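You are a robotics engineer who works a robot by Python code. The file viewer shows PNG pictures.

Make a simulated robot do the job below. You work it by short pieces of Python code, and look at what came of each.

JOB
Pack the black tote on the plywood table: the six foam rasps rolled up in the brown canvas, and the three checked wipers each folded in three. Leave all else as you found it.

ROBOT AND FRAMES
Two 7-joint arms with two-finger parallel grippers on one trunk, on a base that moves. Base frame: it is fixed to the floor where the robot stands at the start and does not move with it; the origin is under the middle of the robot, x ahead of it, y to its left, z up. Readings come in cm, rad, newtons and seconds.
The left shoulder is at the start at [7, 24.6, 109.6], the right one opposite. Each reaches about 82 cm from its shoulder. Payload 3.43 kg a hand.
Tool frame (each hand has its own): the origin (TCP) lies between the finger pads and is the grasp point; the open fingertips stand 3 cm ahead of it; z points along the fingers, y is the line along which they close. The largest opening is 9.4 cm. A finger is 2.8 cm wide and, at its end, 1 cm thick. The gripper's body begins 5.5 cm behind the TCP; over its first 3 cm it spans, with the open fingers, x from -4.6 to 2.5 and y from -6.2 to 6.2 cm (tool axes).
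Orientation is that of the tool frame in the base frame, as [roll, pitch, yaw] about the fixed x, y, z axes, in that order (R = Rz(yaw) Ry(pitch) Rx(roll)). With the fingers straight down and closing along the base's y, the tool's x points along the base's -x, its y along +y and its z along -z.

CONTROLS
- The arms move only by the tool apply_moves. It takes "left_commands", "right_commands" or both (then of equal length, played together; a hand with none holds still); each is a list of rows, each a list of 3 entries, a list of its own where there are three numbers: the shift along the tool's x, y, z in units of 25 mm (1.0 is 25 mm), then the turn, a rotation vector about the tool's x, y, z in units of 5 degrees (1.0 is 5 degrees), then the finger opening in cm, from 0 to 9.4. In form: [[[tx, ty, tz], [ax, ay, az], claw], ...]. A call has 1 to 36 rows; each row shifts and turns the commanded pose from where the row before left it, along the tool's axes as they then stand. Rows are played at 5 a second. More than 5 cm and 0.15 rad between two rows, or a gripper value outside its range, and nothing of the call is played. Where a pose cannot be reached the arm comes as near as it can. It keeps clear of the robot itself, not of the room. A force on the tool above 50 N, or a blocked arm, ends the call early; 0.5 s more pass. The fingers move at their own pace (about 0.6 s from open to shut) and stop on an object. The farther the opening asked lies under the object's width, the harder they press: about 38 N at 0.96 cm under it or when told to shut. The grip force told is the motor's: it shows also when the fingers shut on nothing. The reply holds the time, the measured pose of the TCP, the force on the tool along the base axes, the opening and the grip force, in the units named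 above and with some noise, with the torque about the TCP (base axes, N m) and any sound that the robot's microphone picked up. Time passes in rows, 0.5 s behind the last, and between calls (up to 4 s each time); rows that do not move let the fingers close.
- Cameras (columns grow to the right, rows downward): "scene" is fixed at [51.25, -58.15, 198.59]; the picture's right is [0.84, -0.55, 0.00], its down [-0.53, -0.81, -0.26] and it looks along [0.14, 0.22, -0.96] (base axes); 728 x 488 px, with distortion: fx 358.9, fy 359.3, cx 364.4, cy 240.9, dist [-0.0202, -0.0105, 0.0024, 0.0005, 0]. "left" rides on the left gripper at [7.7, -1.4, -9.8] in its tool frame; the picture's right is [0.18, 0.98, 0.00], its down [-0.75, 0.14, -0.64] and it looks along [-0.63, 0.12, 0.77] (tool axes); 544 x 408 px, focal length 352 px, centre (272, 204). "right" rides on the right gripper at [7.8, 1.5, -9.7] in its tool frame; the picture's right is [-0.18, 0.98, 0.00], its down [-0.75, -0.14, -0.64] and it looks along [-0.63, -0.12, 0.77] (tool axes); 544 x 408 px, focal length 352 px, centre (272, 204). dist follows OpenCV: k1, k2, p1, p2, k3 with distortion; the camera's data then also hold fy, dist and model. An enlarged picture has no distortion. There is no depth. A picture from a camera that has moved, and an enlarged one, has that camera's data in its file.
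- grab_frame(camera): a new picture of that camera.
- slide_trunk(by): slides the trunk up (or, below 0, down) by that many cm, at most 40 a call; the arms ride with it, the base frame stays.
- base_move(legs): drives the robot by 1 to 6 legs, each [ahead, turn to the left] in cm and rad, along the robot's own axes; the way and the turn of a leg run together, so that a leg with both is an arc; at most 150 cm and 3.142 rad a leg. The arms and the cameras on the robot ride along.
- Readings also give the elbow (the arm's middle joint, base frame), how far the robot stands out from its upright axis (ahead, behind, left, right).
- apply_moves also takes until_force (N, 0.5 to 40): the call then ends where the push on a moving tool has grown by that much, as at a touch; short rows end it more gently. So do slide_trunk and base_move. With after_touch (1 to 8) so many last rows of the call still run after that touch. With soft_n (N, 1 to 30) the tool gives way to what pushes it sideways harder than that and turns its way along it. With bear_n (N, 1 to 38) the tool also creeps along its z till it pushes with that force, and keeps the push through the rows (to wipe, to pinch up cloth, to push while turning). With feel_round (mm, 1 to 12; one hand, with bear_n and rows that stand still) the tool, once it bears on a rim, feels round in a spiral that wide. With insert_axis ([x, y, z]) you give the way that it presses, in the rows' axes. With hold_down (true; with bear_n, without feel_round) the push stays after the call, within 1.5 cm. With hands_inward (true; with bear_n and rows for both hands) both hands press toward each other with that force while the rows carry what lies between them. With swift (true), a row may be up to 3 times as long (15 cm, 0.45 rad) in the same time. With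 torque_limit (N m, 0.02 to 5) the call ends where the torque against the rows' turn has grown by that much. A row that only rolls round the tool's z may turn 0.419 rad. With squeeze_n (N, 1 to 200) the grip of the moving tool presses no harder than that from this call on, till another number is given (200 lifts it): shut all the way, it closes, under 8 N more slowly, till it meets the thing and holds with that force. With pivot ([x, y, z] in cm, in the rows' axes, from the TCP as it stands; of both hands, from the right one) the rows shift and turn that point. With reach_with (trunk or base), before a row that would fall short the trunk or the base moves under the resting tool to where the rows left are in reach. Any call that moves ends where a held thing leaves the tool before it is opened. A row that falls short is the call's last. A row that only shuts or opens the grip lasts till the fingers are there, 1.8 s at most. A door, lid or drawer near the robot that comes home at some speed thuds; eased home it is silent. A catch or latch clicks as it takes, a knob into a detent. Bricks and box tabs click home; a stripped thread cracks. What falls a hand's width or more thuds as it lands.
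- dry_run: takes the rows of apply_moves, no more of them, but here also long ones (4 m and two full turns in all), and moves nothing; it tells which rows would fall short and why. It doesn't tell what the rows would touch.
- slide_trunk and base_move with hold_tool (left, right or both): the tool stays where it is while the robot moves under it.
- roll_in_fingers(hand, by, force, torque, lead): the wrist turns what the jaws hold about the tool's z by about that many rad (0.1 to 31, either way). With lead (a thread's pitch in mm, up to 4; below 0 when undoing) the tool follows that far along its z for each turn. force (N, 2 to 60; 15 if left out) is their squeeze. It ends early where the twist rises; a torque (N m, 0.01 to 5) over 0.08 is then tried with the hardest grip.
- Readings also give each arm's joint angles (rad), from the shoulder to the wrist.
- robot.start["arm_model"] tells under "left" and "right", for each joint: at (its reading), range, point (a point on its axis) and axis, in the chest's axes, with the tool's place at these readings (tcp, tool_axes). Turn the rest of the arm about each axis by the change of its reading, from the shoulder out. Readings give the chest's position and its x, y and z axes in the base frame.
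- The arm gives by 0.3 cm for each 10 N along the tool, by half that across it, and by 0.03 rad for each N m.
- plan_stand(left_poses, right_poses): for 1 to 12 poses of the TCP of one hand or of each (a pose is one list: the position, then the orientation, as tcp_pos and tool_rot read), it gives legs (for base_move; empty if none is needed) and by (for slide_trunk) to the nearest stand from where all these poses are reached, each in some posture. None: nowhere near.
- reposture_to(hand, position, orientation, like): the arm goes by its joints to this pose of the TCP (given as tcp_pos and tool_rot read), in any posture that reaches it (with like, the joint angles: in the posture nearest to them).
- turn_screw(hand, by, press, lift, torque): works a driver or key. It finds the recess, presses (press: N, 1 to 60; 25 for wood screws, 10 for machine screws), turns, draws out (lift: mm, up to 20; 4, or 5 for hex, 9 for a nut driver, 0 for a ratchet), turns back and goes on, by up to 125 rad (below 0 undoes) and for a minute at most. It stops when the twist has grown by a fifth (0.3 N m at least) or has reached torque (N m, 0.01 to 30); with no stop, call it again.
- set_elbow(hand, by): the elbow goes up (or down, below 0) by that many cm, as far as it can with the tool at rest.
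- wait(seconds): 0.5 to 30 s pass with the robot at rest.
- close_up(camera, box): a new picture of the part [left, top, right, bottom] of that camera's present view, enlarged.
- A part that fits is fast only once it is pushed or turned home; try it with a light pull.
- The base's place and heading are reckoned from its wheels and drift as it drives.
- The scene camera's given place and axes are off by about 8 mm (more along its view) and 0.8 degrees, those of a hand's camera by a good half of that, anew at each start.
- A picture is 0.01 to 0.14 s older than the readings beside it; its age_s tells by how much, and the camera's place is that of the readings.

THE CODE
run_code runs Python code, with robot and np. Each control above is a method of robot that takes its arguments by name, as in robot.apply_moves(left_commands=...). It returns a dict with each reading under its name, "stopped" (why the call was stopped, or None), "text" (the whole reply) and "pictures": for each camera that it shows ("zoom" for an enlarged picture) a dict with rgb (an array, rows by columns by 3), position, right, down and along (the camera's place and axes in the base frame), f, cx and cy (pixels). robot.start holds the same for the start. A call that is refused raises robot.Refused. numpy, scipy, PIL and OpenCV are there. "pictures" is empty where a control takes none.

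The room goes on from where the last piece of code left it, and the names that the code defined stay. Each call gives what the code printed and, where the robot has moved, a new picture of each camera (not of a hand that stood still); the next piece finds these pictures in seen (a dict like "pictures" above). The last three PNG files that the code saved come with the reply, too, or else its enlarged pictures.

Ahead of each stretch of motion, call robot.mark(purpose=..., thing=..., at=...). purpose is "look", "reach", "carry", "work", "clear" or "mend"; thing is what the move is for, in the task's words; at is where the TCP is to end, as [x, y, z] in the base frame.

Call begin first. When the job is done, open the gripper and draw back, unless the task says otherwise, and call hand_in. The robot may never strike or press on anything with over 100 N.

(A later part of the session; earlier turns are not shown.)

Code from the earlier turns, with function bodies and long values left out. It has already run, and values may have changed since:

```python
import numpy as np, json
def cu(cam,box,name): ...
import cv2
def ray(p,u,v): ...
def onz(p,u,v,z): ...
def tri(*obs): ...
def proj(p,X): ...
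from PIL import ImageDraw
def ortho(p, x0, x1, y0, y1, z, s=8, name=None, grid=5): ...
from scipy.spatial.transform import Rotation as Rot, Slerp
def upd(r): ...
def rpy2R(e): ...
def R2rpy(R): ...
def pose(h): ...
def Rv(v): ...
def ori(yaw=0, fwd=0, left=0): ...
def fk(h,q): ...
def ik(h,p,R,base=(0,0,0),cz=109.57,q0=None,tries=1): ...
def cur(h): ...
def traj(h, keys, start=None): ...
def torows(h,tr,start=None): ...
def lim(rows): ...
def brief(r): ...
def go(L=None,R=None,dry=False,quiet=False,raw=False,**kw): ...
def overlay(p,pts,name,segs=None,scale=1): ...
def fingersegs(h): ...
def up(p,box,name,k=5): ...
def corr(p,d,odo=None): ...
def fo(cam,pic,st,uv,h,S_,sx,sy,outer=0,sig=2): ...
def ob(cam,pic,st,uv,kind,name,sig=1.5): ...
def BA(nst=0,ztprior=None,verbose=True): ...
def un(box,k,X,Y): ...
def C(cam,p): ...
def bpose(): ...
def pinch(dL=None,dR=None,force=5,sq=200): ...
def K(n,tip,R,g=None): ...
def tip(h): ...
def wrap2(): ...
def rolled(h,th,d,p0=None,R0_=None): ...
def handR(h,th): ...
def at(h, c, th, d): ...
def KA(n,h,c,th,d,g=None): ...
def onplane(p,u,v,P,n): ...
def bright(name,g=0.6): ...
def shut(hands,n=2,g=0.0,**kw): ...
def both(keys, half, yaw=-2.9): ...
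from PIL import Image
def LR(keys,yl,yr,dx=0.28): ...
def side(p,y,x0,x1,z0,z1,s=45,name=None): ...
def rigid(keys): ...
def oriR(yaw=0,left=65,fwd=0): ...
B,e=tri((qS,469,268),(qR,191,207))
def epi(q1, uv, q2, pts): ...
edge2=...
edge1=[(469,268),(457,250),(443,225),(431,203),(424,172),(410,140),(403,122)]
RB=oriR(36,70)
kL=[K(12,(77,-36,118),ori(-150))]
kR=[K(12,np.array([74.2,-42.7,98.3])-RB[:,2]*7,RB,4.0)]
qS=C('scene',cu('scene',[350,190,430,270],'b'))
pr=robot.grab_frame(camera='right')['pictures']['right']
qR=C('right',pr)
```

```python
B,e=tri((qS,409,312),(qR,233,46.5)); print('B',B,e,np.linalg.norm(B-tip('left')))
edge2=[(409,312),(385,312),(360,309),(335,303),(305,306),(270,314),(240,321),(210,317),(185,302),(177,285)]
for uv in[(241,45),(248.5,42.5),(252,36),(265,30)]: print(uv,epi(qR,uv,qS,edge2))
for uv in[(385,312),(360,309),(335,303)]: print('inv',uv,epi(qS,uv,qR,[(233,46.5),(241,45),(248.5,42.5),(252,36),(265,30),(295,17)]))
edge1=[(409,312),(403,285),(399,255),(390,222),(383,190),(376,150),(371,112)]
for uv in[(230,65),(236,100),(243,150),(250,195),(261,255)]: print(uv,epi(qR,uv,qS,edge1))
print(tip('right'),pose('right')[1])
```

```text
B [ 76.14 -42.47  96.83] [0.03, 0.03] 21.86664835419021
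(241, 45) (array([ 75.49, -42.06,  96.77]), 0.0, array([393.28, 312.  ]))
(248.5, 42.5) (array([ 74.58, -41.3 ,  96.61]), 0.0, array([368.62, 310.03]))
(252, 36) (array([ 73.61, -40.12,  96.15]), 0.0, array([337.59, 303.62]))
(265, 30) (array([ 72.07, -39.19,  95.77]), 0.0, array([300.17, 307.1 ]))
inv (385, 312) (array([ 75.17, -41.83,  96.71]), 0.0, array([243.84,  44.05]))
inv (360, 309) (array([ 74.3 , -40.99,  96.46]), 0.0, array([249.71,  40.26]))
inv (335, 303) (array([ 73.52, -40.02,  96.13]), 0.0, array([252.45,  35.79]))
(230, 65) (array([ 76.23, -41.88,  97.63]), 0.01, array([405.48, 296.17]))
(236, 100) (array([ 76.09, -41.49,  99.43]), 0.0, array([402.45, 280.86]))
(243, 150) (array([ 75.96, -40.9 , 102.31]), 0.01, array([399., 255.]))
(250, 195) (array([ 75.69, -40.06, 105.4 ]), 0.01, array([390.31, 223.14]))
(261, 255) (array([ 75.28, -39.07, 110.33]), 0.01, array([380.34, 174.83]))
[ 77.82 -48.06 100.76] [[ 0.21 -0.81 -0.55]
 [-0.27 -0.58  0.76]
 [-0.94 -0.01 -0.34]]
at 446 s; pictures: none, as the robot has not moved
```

```python
RB=oriR(44,72)
tB=np.array([74.85,-41.1,97.65])
kR=[K(3,tB-RB[:,2]*4.5,RB,2.6),K(4,tB,RB,2.2)]
r=go(R=kR)
cu('right',[170,40,370,220],'a'); bright('a',0.7)
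cu('scene',[365,210,425,270],'b')
```

```text
t 447.6 stopped: None
  left [77.19, -35.86, 120.65] [3.141, 0.007, 0.525] F [-0.2, -0.8, 0.3] w 0.23 38.4 q [2.477, 0.915, 1.499, 1.941, 0.227, -2.532, -0.421]
  right [76.62, -43.19, 98.69] [-3.133, 1.253, -0.796] F [1.2, 2.5, 1.2] w 2.18 0.1 q [1.632, 0.374, 1.361, 1.705, 0.101, -1.182, -1.283]
  ["right joints allow a turn about the tool's z of: [4.887, -2.793]"]
at 448 s; pictures: scene, right, a.png, b.png
```

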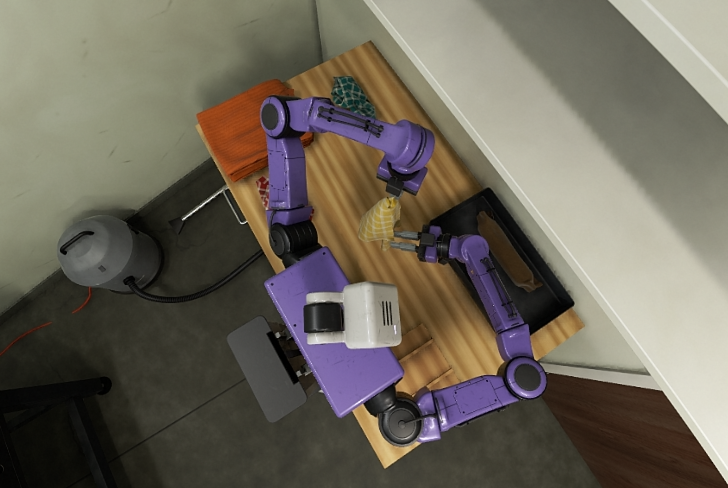

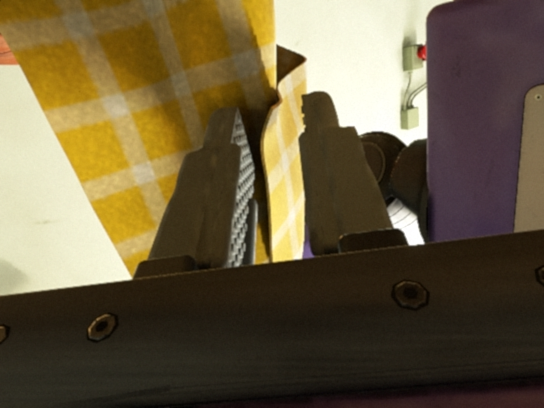

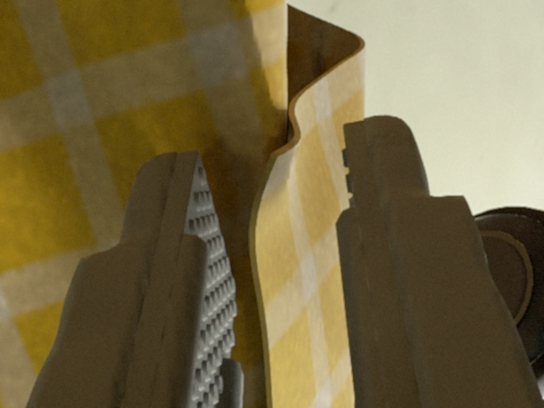

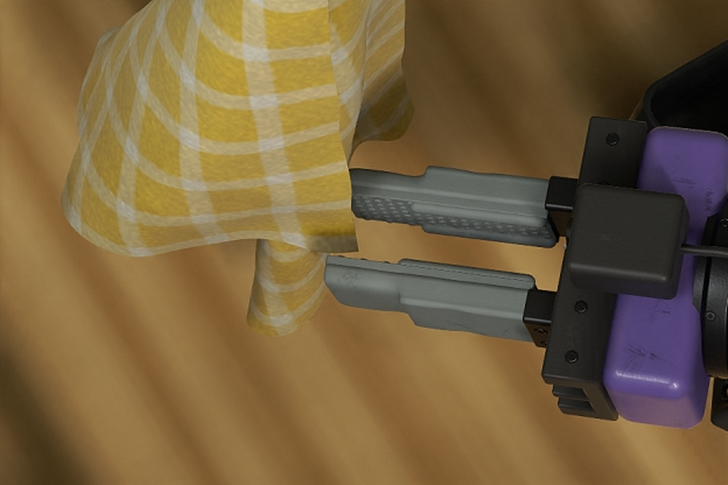

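```python
r=go(R=[K(2,tB+RB[:,2]*0.6+[0,0,-0.1],RB,1.5)],quiet=True)
shut(['right'],n=2)
cu('right',[170,40,370,220],'a'); bright('a',0.7)
cu('scene',[365,210,425,270],'b')
```

```text
[('right', 0.18, 37.9, [1.5, 2.7, 1.4])] None
at 451 s; pictures: scene, right, a.png, b.png
```

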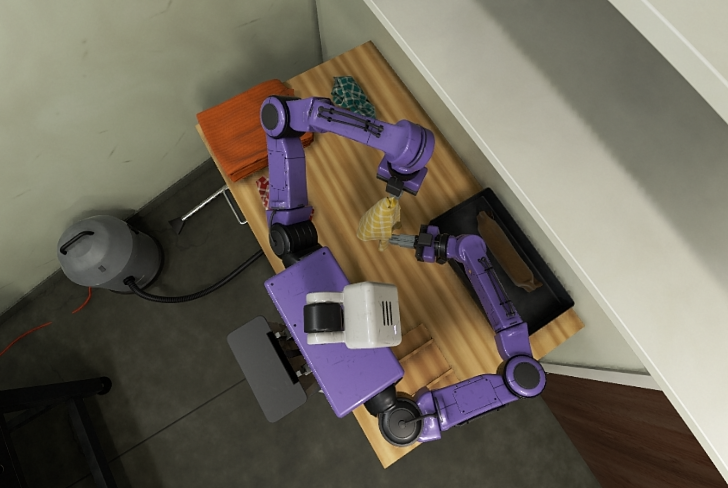

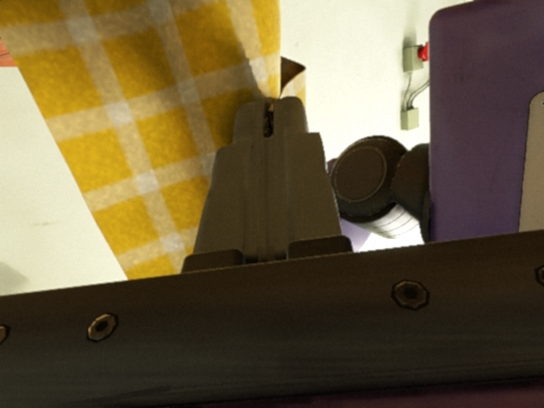

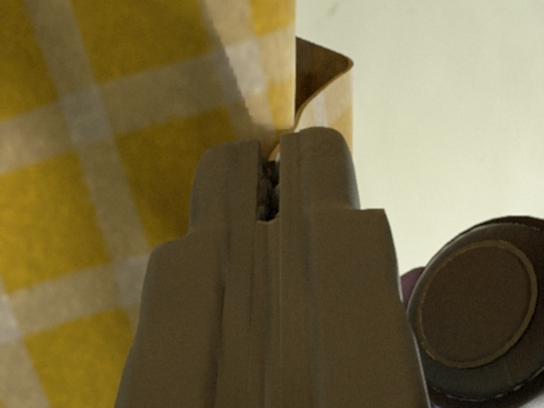

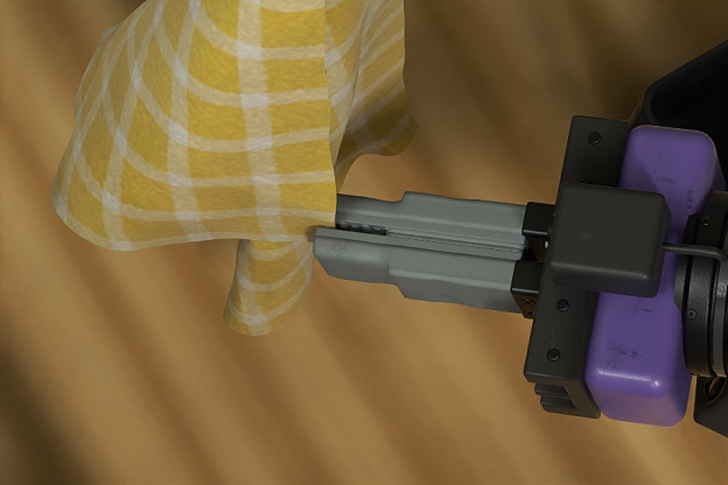

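```python
from scipy.spatial.transform import Slerp
Qt=Rv([0,0,np.radians(-2.9)])
def sl(Ra,Rb,s): return Slerp([0,1],Rot.from_matrix([Ra,Rb]))(s).as_matrix()
def spread(tL1,RL1,tR1,RR1,n=20,via=None):
    tL0,tR0=tip('left'),tip('right'); RL0,RR0=cur('left')[1],cur('right')[1]
    v0=tR0-tL0; v1=np.array(tR1)-np.array(tL1); l0,l1=np.linalg.norm(v0),np.linalg.norm(v1)
    ax=np.cross(v0/l0,v1/l1); ang=np.arctan2(np.linalg.norm(ax),v0@v1/l0/l1); ax/=np.linalg.norm(ax)
    kL=[];kR=[]
    for i in range(1,n+1):
        u=i/n; s=0.5*u+0.5*(3*u*u-2*u**3)
        tL=tL0+(np.array(tL1)-tL0)*s
        if via is not None: tL=tL+np.array(via)*np.sin(np.pi*s)
        tR=tL+Rv(ax*ang*s)@v0/l0*(l0+(l1-l0)*s)
        kL.append(K(1,tL,sl(RL0,RL1,s))); kR.append(K(1,tR,sl(RR0,RR1,s)))
    return kL,kR
kL,kR=spread((84,-48,115),Qt@ori(-90,40),(82.9,-70,117),Qt@ori(90,40),n=20)
go(L=kL,R=kR,dry=True)
```

```text
{'left_commands': array([0.84, 0.07]), 'right_commands': array([2.37, 0.11])} 20 every row is in reach
at 453 s; pictures: scene
```

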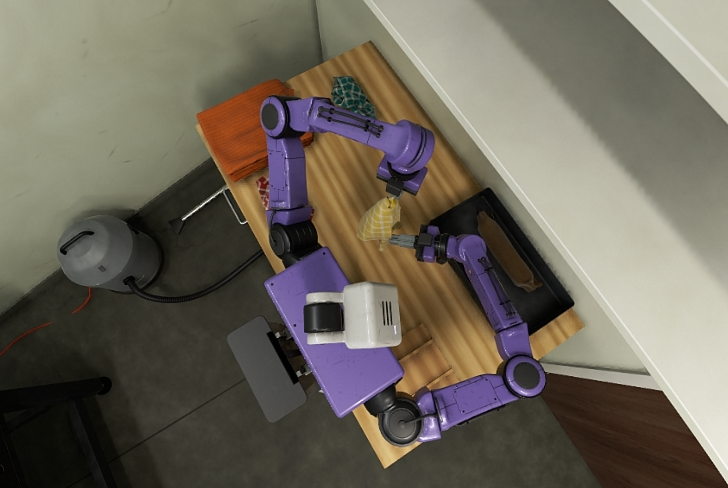

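```python
robot.mark(purpose='work',thing='yellow checked wiper, spread by two corners',at=[81,-70,119.3])
r=go(L=kL,R=kR)
qS=C('scene',cu('scene',[380,195,510,325],'b'))
```

```text
t 458.0 stopped: None
  left [82.23, -47.82, 116.89] [2.454, 0.005, 1.515] F [1.0, -1.6, 0.4] w 0.24 38.3 q [2.449, 0.681, 1.531, 2.19, -0.815, -1.848, 0.497]
  right [80.69, -69.96, 119.41] [-2.44, 0.002, -1.621] F [0.8, 0.3, -1.7] w 0.18 37.6 q [2.698, 0.944, 1.36, 2.274, -0.709, -1.859, 0.337]
  ["left joints allow a turn about the tool's z of: [4.189, -2.793]", "right joints allow a turn about the tool's z of: [2.793, -4.014]"]
at 458 s; pictures: scene, right, left, b.png
```

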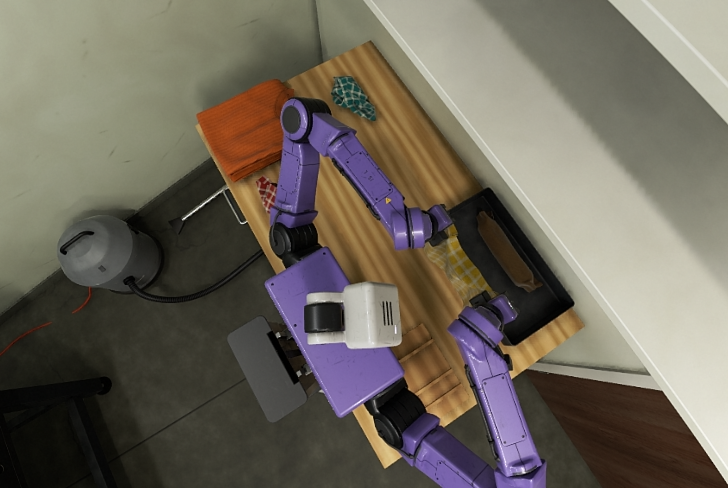

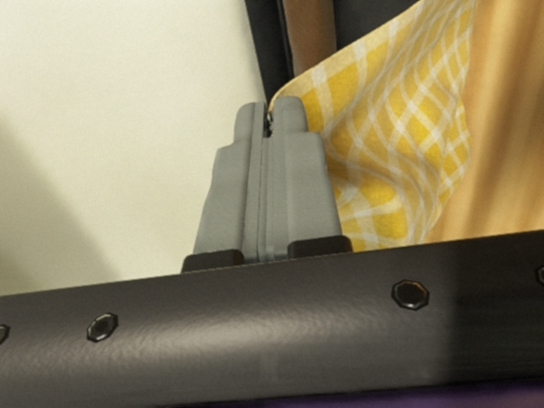

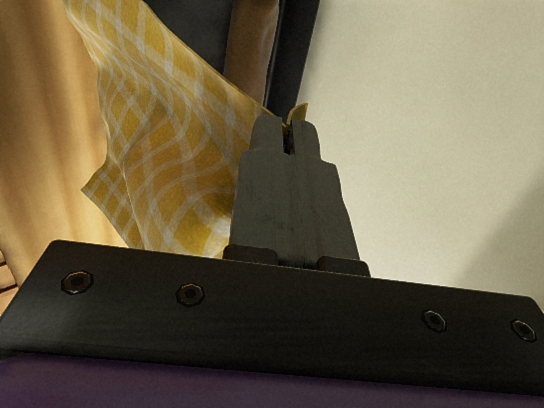

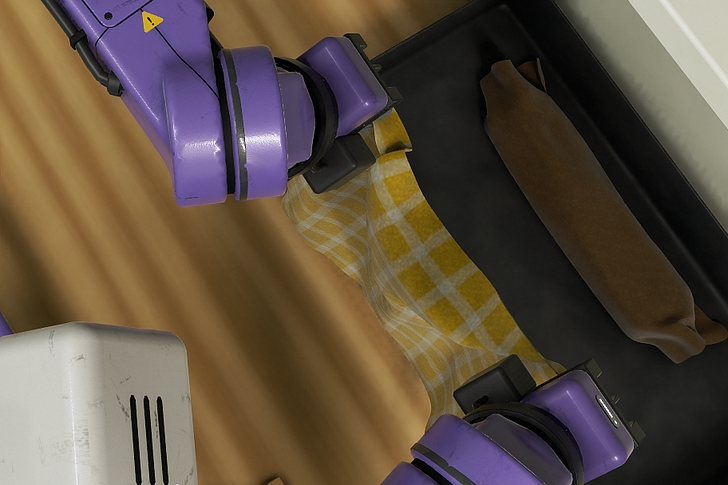

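```python
RLs=Qt@ori(-90,40); RRs=Qt@ori(90,40)
r=go(L=[K(5,(84,-47.7,115.0),RLs)],R=[K(5,(83.0,-72.2,117),RRs)])
print(np.linalg.norm(tip('left')-tip('right')))
qS=C('scene',cu('scene',[410,205,510,315],'b'))
pl=robot.grab_frame(camera='left')['pictures']['left']; qL=C('left',pl)
pr=robot.grab_frame(camera='right')['pictures']['right']; qR=C('right',pr)
```

```text
t 461.2 stopped: None
  left [82.2, -47.52, 116.97] [2.454, 0.005, 1.513] F [0.6, -1.5, 0.9] w 0.24 38.0 q [2.45, 0.691, 1.531, 2.194, -0.813, -1.85, 0.492]
  right [80.77, -72.17, 119.36] [-2.438, 0.003, -1.623] F [0.2, 0.8, -1.3] w 0.18 37.8 q [2.707, 1.026, 1.342, 2.295, -0.714, -1.881, 0.291]
  ["left joints allow a turn about the tool's z of: [4.189, -2.793]", "right joints allow a turn about the tool's z of: [2.793, -4.014]"]
24.78067739693145
at 461 s; pictures: scene, right, b.png
```

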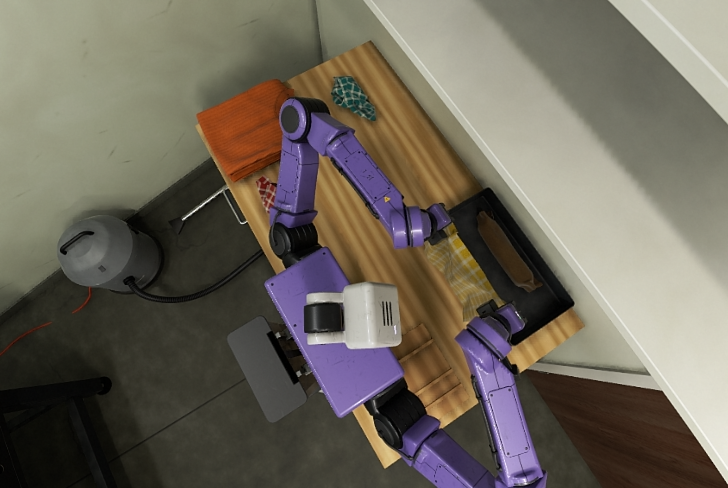

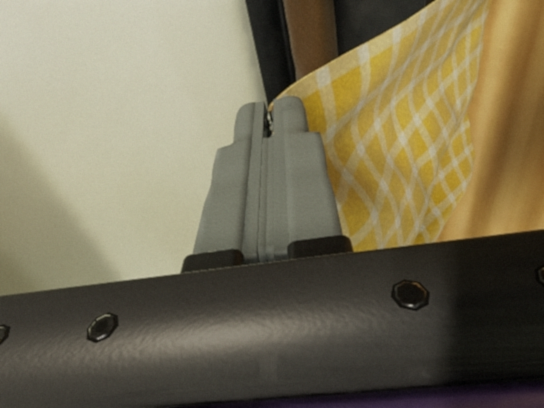

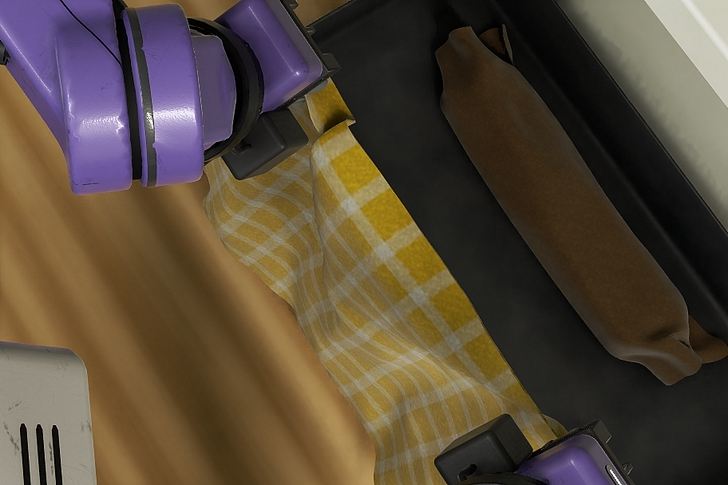

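```python
r=go(R=[K(8,(82.9,-74.9,117),RRs)],until_force=3)
print(np.linalg.norm(tip('left')-tip('right')))
qS=C('scene',cu('scene',[410,205,515,325],'b'))
pl=robot.grab_frame(camera='left')['pictures']['left']; qL=C('left',pl); Image.fromarray(pl['rgb']).save('l.png')
pr=robot.grab_frame(camera='right')['pictures']['right']; qR=C('right',pr)
```

```text
t 463.3 stopped: None
  left [82.19, -47.54, 116.98] [2.454, 0.005, 1.513] F [0.7, -2.8, 0.8] w 0.24 38.3 q [2.45, 0.691, 1.531, 2.196, -0.815, -1.848, 0.492]
  right [80.65, -74.81, 119.38] [-2.438, 0.003, -1.621] F [0.9, 2.1, -1.5] w 0.18 38.1 q [2.634, 1.131, 1.415, 2.316, -0.705, -1.963, 0.269]
  ["right joints allow a turn about the tool's z of: [2.793, -3.84]"]
27.388412604622225
at 464 s; pictures: scene, right, b.png, l.png
```

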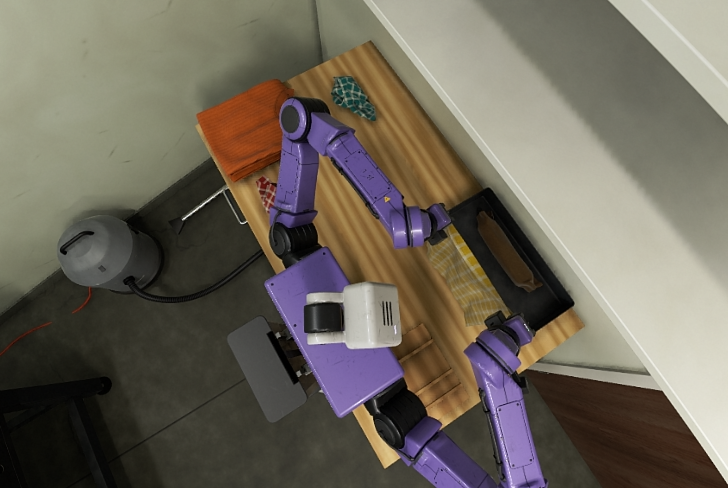

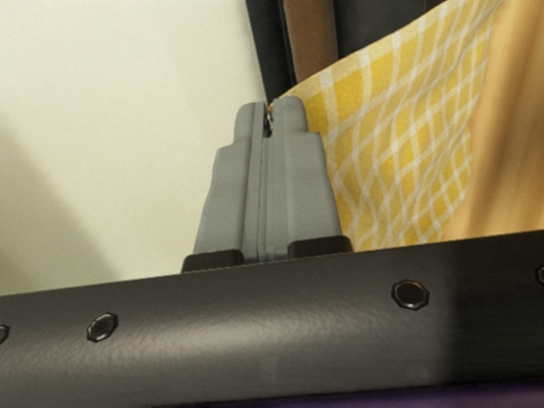

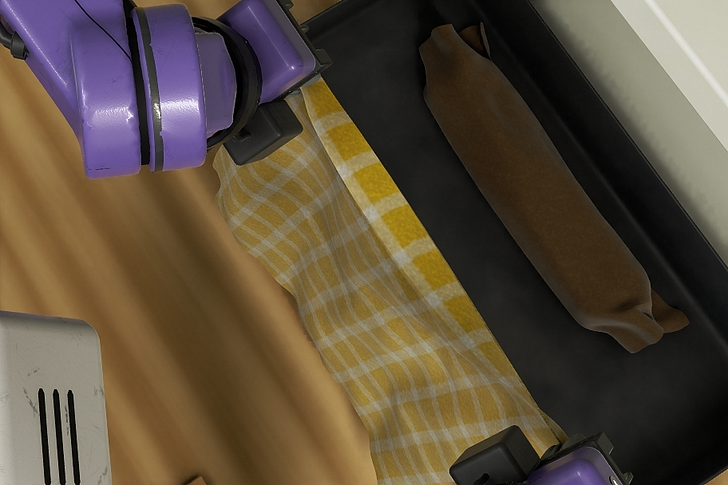

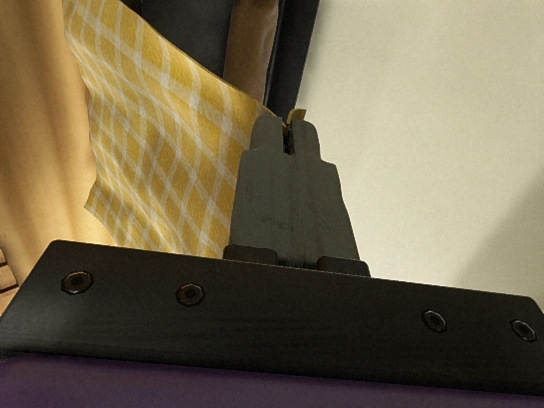

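```python
bot=[(218,170),(220,205),(235,235),(265,265),(290,292),(298,325),(320,352),(345,395),(365,430),(372,480)]
for uv in[(84,206),(97,178),(92,150),(88,120),(88,88),(76,60),(68,35),(66,10)]: print('L',uv,epi(qL,uv,qS,bot))
for uv in[(440,238),(467,195),(472,150),(478,100),(484,70),(492,25)]: print('R',uv,epi(qR,uv,qS,bot))
for y in(-74,-76,-78): print(onplane(qL,84,206,[0,1,0],y) if False else (lambda o,d:o+d*(y-o[1])/d[1])(*ray(qL,84,206)))
print(tip('left'),tip('right'))
```

```text
L (84, 206) (array([ 77.37, -53.36, 107.84]), 0.0, array([232.41, 229.83]))
L (97, 178) (array([ 79.55, -56.57, 101.87]), 0.0, array([269.31, 269.66]))
L (92, 150) (array([ 78.5 , -50.56, 107.23]), 0.0, array([218.97, 186.9 ]))
L (88, 120) (array([ 79.2 , -50.39, 104.69]), 0.01, array([219.03, 188.1 ]))
L (88, 88) (array([ 80.16, -49.87, 102.13]), 0.0, array([218.76, 183.28]))
L (76, 60) (array([ 81.08, -50.4 ,  96.75]), 0.01, array([219.72, 200.17]))
L (68, 35) (array([ 82.67, -51.31,  89.47]), 0.12, array([227.24, 219.48]))
L (66, 10) (array([ 83.52, -50.14,  87.  ]), 0.14, array([221.55, 208.1 ]))
R (440, 238) (array([ 83.37, -48.24,  94.07]), 0.24, array([218., 170.]))
R (467, 195) (array([ 82.22, -52.71,  90.67]), 0.0, array([235., 235.]))
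R (472, 150) (array([ 81.83, -60.  ,  92.78]), 0.01, array([295.24, 313.62]))
R (478, 100) (array([ 84.18, -60.76,  83.66]), 0.0, array([297.45, 322.72]))
R (484, 70) (array([ 83.39, -65.17,  86.09]), 0.0, array([331.21, 371.28]))
R (492, 25) (array([ 84.22, -68.23,  82.1 ]), 0.0, array([349.83, 403.45]))
[ 80.84 -74.    84.68]
[ 81.18 -76.    82.44]
[ 81.52 -78.    80.2 ]
[ 84.09 -47.66 114.66] [ 82.59 -74.9  117.09]
at 464 s; pictures: none, as the robot has not moved
```

```python
def sideY(p,x,y0,y1,z0,z1,s=20,name=None,g=0.7):
    H=int((z1-z0)*s); W=int((y1-y0)*s)
    ys=y1-(np.arange(W)+.5)/s; zs=z1-(np.arange(H)+.5)/s
    Y=np.repeat(ys[None],H,0)
    X=np.stack([x+(Y+62)*0.0507,Y,np.repeat(zs[:,None],W,1)],-1)
    uv=proj(p,X).astype(np.float32)
    im=cv2.remap(p['rgb'],uv[...,0],uv[...,1],cv2.INTER_CUBIC)
    im=(255*(im/255.)**g).astype(np.uint8)
    I=Image.fromarray(im); D=ImageDraw.Draw(I,'RGBA')
    for y in np.arange(np.ceil(y0/2)*2,y1,2):
        D.line([((y1-y)*s,0),((y1-y)*s,H)],fill=(0,255,255,40)); D.text(((y1-y)*s+2,2),'%g'%y,fill=(255,255,255))
    for z in np.arange(np.ceil(z0/2)*2,z1,2):
        D.line([(0,(z1-z)*s),(W,(z1-z)*s)],fill=(0,255,255,40)); D.text((2,(z1-z)*s-10),'%g'%z,fill=(255,255,255))
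    if name: I.save(name+'.png')
    return I
qS=C('scene',cu('scene',[415,215,515,335],'b'))
sideY(qS,83.2,-82,-42,76,122,name='o')
qLz=C('left',cu('left',[40,0,300,260],'l')); bright('l',0.7)
qRz=C('right',cu('right',[270,0,530,260],'r'))
```

```text
at 469 s; pictures: o.png, l.png, r.png
```

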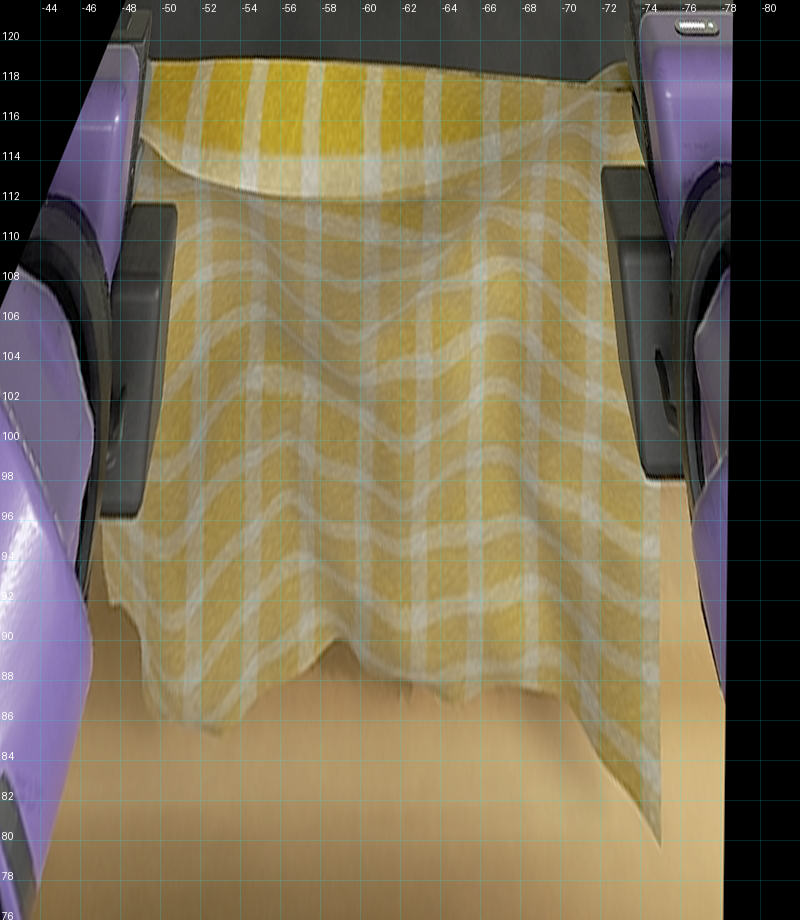

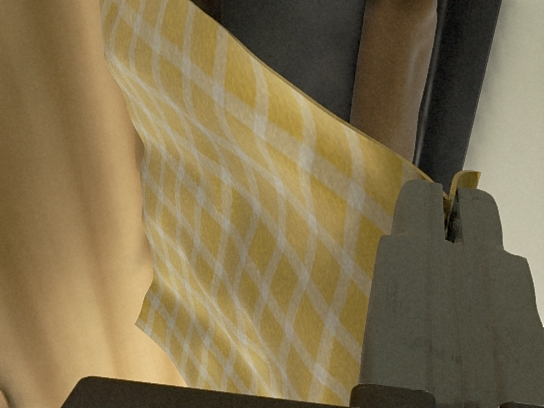

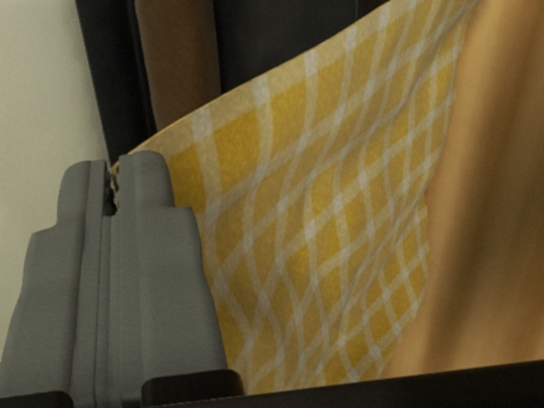

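```python
X=np.array([83.2+(-75+62)*0.0507,-75,79.6]); uv=proj(qS,X); print(uv)
Cc,e=tri((qS,*uv),(qLz,135,322)); print(Cc,e, tip('right')-Cc)
```

```text
[366.4  448.91]
[ 81.24 -74.36  84.27] [0.07, 0.07] [ 1.35 -0.54 32.82]
at 469 s; pictures: none, as the robot has not moved
```

```python
YC=-63.0
def sheet(keys,half=13.5,dzL=-2.9,yaw=-2.9):
    # keys: (rows, x at YC, z of right tips, lean[, dxL, dzL, grip])
    Qz=Rv([0,0,np.radians(yaw)]); kL=[];kR=[]
    for k in keys:
        n,x,z,f=k[:4]; dx=k[4] if len(k)>4 else 0; dz=k[5] if len(k)>5 else dzL; g=k[6] if len(k)>6 else None
        c=np.array([x,YC,z])
        kL.append(K(n,c+Qz@np.array([dx,half,dz]),Qz@ori(-90,f),g)); kR.append(K(n,c+Qz@np.array([0,-half,0]),Qz@ori(90,f),g))
    return kL,kR
k0=[(5,85.0,123.0,60),(7,92.9,123.2,66),(3,93.0,121.5,65),(6,92.0,114.2,57)]
k1=[(10,102.8,102.6,42),(10,91.8,91.6,22),(10,101.5,82.3,0,-2.5,-0.6)]
kL,kR=sheet(k0); go(L=kL,R=kR,dry=True)
kL,kR=sheet([(2,)+k[1:] for k in k0]+k1[:2]+[(6,)+k1[2][1:]]); go(L=kL,R=kR,dry=True)
```

```text
{'left_commands': array([1.55, 0.07]), 'right_commands': array([1.57, 0.07])} 21 every row is in reach
{'left_commands': array([4.07, 0.17]), 'right_commands': array([4.02, 0.17])} 34 every row is in reach
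at 473 s; pictures: scene
```

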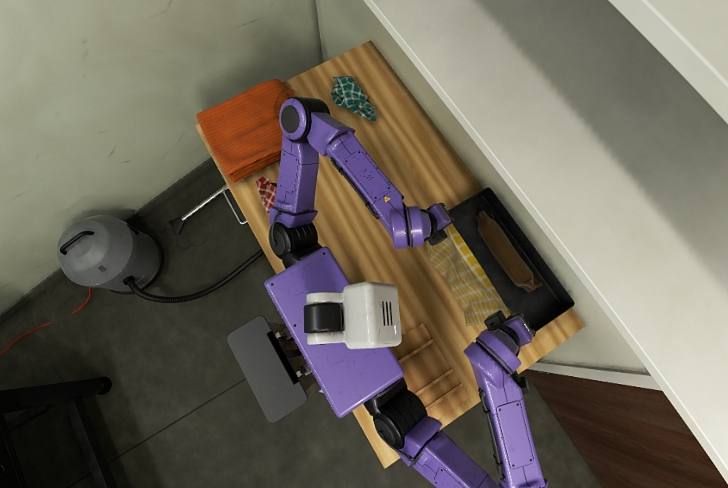

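```python
robot.mark(purpose='carry',thing='yellow checked wiper, into the tote',at=[89.5,-76.5,115.8])
kL,kR=sheet(k0[:2]+[(3,93.2,122.6,66)])
r=go(L=kL,R=kR)
qS=C('scene',cu('scene',[420,190,560,350],'b'))
```

```text
t 476.3 stopped: None
  left [91.3, -49.31, 120.48] [2.0, 0.0, 1.517] F [0.8, -3.7, 1.1] w 0.24 38.1 q [2.353, 0.627, 1.464, 2.143, -1.457, -1.733, 0.503]
  right [89.39, -76.38, 123.89] [-1.988, 0.0, -1.623] F [1.3, 1.6, -1.1] w 0.18 38.4 q [2.508, 1.155, 1.4, 2.293, -1.398, -1.651, 0.117]
  ["left joints allow a turn about the tool's z of: [3.491, -2.443]", "right joints allow a turn about the tool's z of: [2.793, -3.142]"]
at 476 s; pictures: scene, right, left, b.png
```

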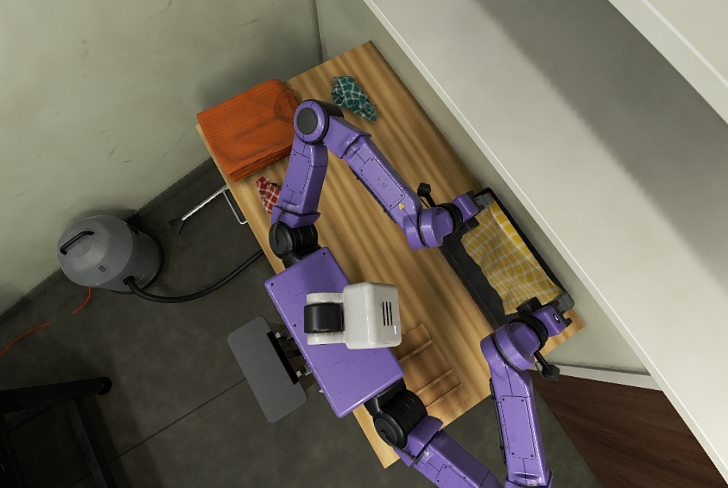

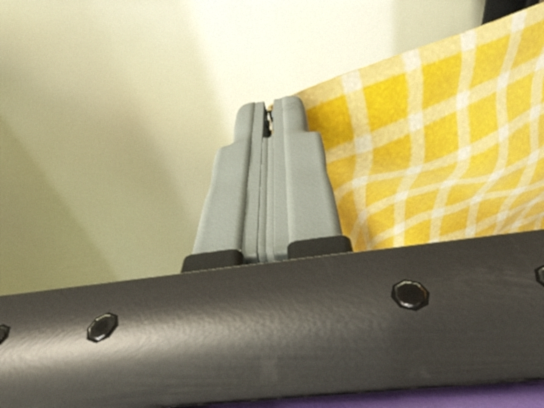

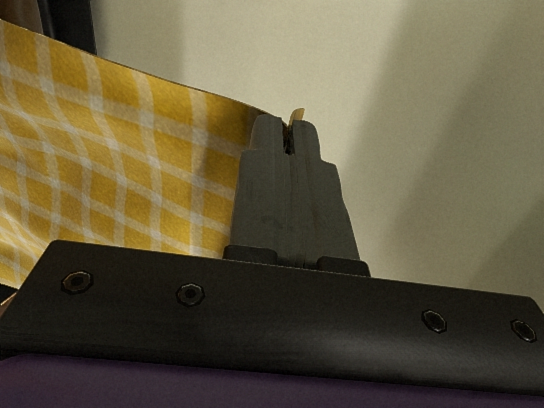

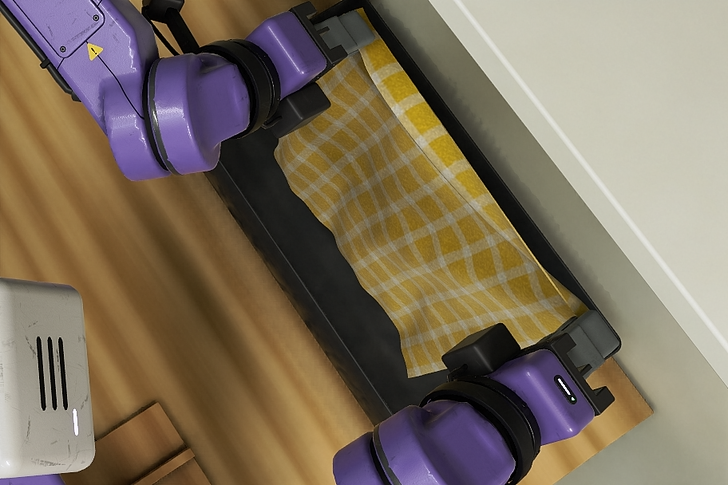

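```python
ortho(qS,84,106,-86,-40,89.8,s=20,name='o',grid=2)
kL,kR=sheet([(2,92.8,120.5,64),(5,91.3,114.4,57)])
r=go(L=kL,R=kR)
qS=C('scene',cu('scene',[420,190,560,350],'b'))
ortho(qS,84,112,-86,-40,81,s=20,name='o2',grid=2)
```

```text
t 479.0 stopped: None
  left [89.59, -49.33, 112.75] [2.154, 0.002, 1.52] F [1.3, -3.0, 1.3] w 0.23 37.7 q [2.274, 0.625, 1.41, 2.243, -1.426, -1.733, 0.604]
  right [87.78, -76.36, 116.14] [-2.145, 0.002, -1.62] F [1.2, 1.4, -1.1] w 0.18 38.0 q [2.424, 1.23, 1.358, 2.423, -1.367, -1.679, 0.178]
  ["left joints allow a turn about the tool's z of: [3.665, -2.443]", "right joints allow a turn about the tool's z of: [2.793, -3.142]"]
at 479 s; pictures: scene, right, left, o.png, b.png, o2.png
```

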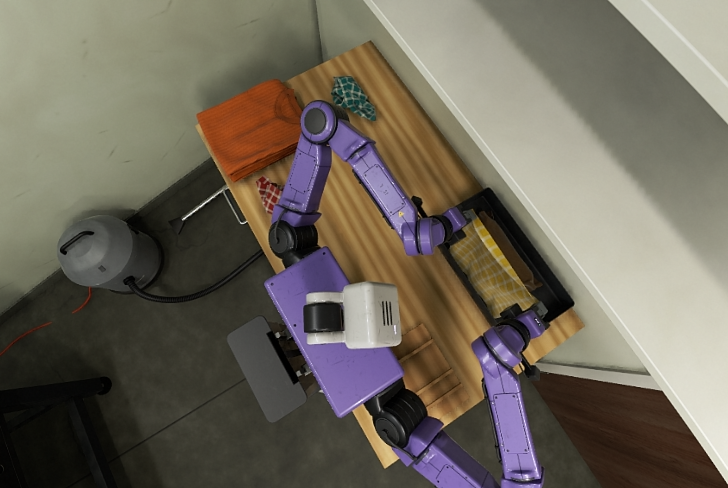

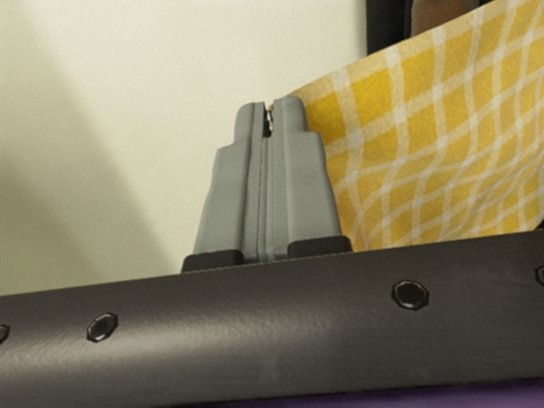

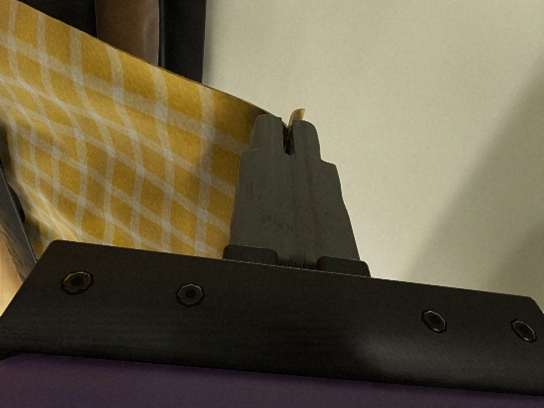

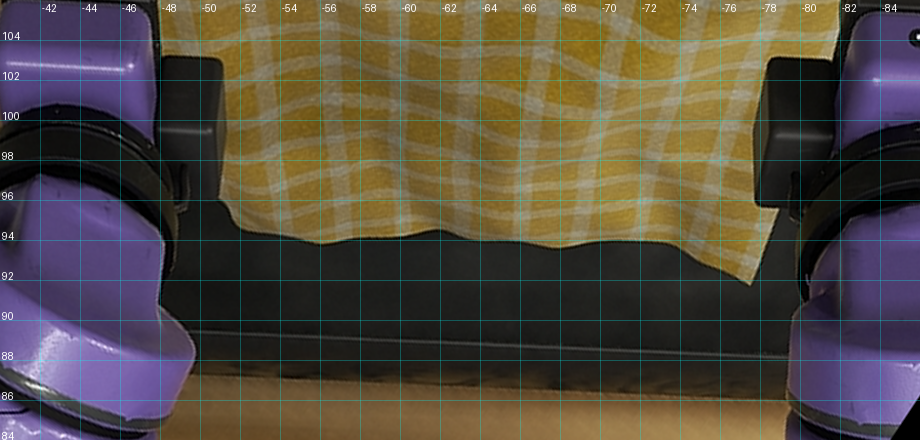

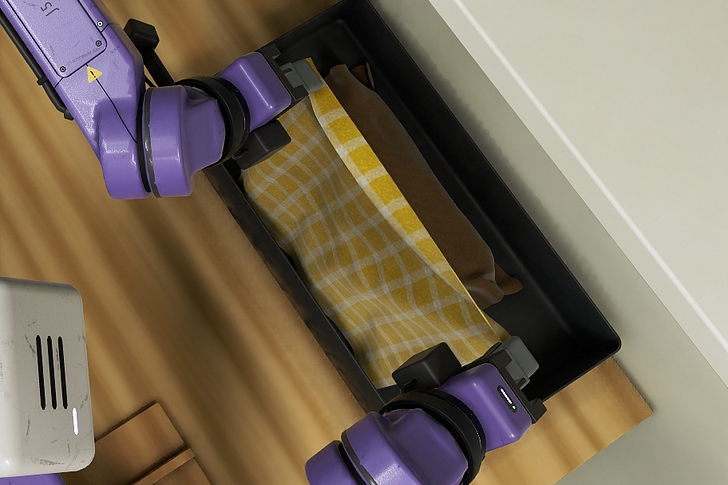

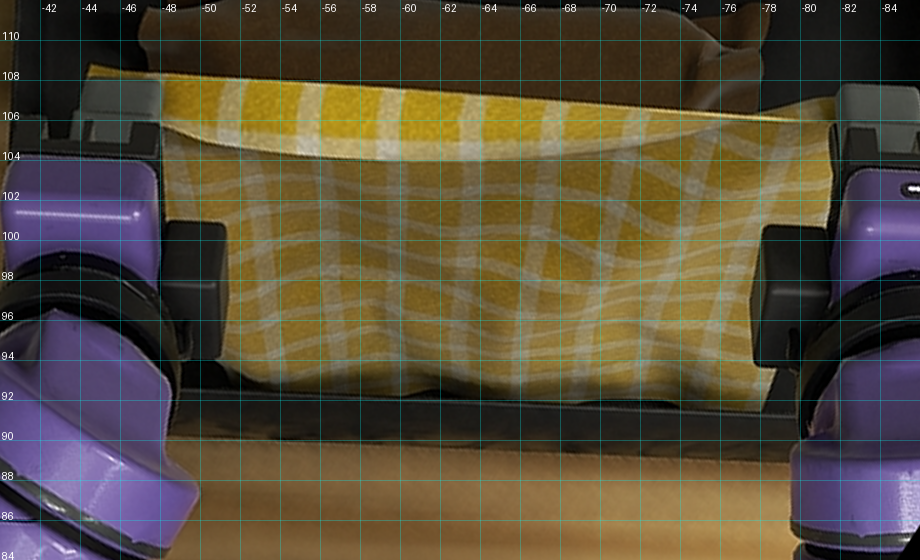

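```python
robot.mark(purpose='work',thing='yellow checked wiper, first third',at=[99,-76.8,104.8])
kL,kR=sheet([(2,91.4,112.7,55),(10,101.9,102.4,40)])
r=go(L=kL,R=kR)
qS=C('scene',cu('scene',[420,190,560,350],'b'))
ortho(qS,84,112,-86,-40,80.6,s=20,name='o2',grid=2)
```

```text
t 482.1 stopped: None
  left [100.69, -49.43, 101.29] [2.449, 0.005, 1.518] F [0.2, -2.2, 1.0] w 0.23 38.3 q [1.962, 0.527, 1.323, 1.833, -1.511, -1.478, 0.232]
  right [99.0, -76.37, 104.78] [-2.438, 0.002, -1.621] F [0.0, 0.6, -1.2] w 0.18 37.9 q [2.133, 0.986, 1.225, 2.023, -1.457, -1.431, -0.031]
  ["left joints allow a turn about the tool's z of: [3.142, -2.793]", "right joints allow a turn about the tool's z of: [2.967, -2.967]"]
at 482 s; pictures: scene, right, left, b.png, o2.png
```

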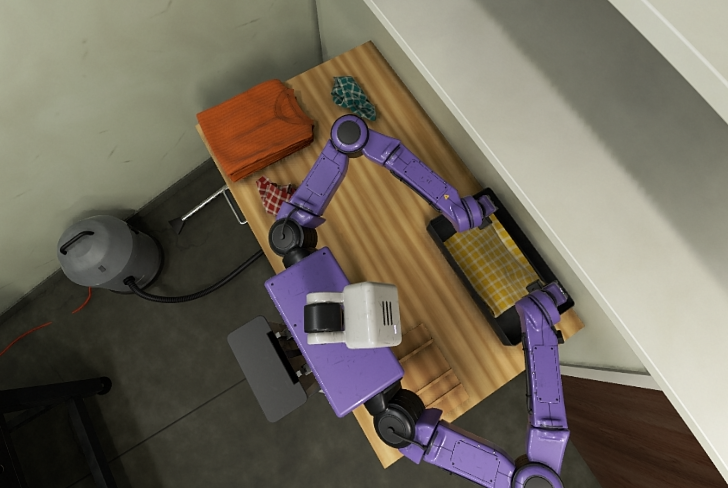

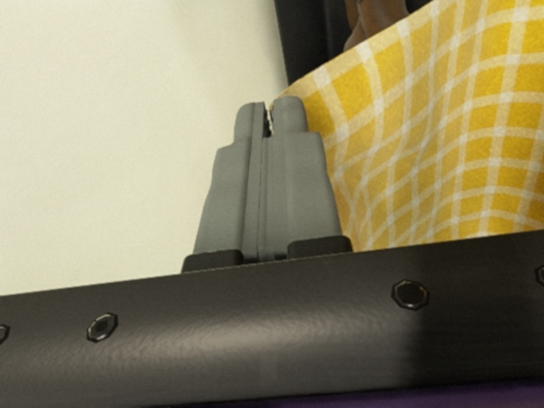

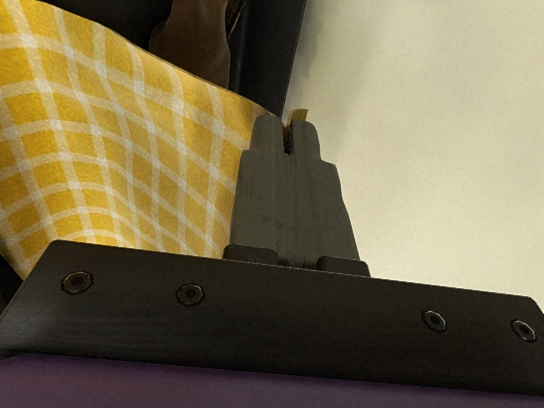

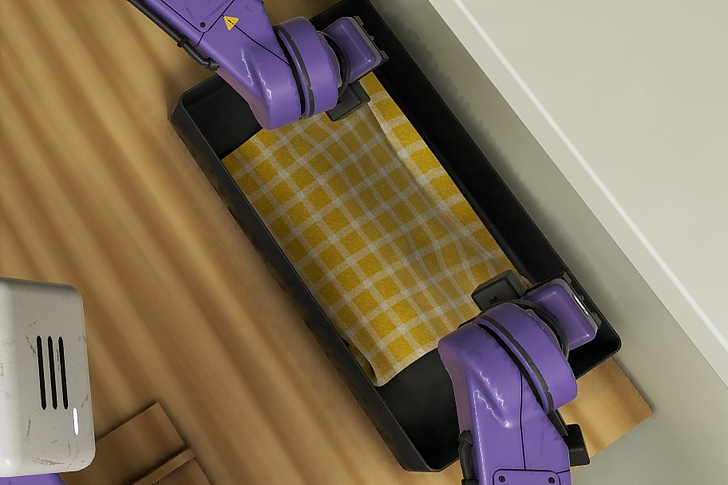

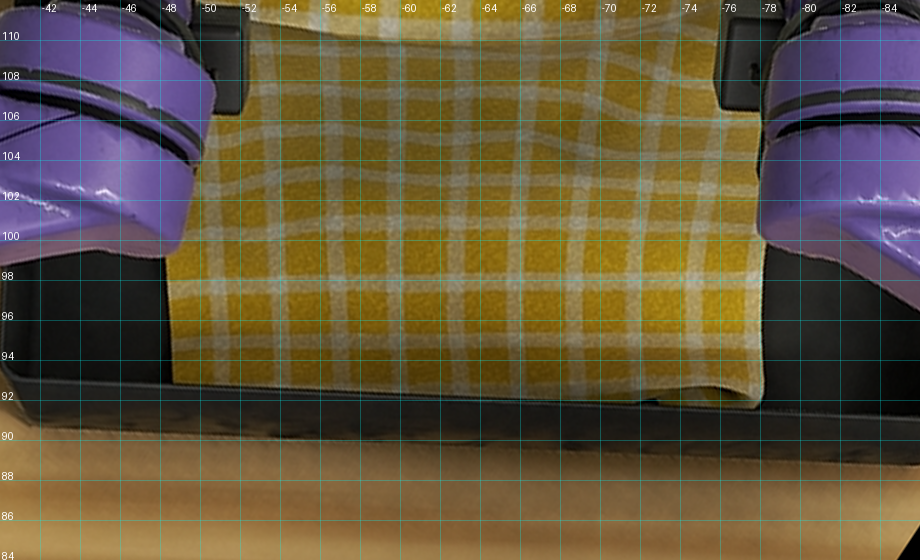

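```python
qS=C('scene',cu('scene',[440,215,540,325],'b'))
cu('scene',[462,285,512,325],'c'); bright('c',0.7)
qRz=C('right',cu('right',[280,0,544,250],'r'))
```

```text
at 483 s; pictures: b.png, c.png, r.png
```

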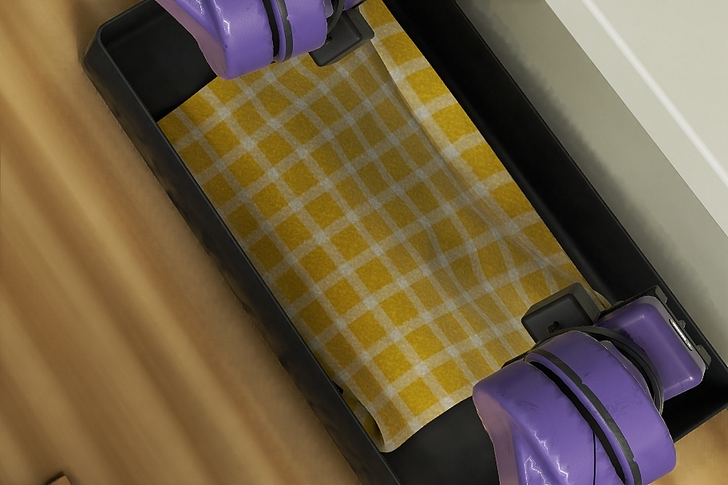

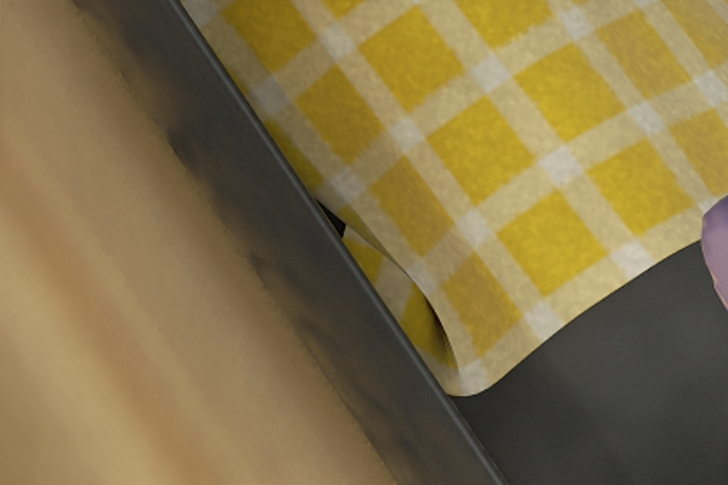

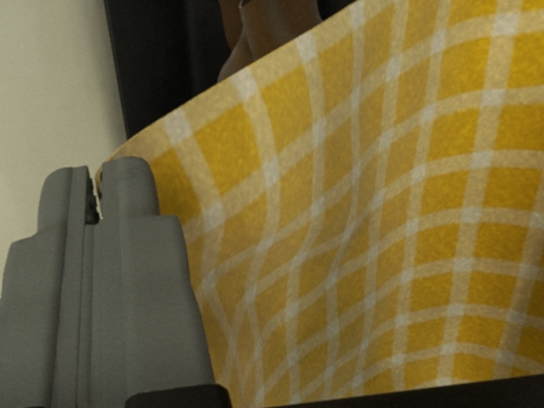

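```python
robot.mark(purpose='mend',thing='yellow checked wiper, first third',at=[100.6,-76.5,110])
kL,kR=sheet([(7,103.6,108.2,50)])
r=go(L=kL,R=kR)
qS=C('scene',cu('scene',[440,205,550,335],'b'))
ortho(qS,86,120,-84,-42,80.6,s=22,name='o2',grid=2)
```

```text
t 484.6 stopped: None
  left [101.98, -49.37, 106.72] [2.276, 0.007, 1.515] F [0.9, -2.7, 0.4] w 0.23 38.2 q [2.018, 0.546, 1.354, 1.852, -1.623, -1.48, 0.262]
  right [100.28, -76.39, 110.27] [-2.265, 0.003, -1.62] F [0.8, 1.2, -1.2] w 0.18 38.1 q [2.171, 0.995, 1.278, 2.025, -1.564, -1.415, -0.014]
  ["left joints allow a turn about the tool's z of: [3.142, -2.618]", "right joints allow a turn about the tool's z of: [2.967, -2.967]"]
at 485 s; pictures: scene, right, left, b.png, o2.png
```

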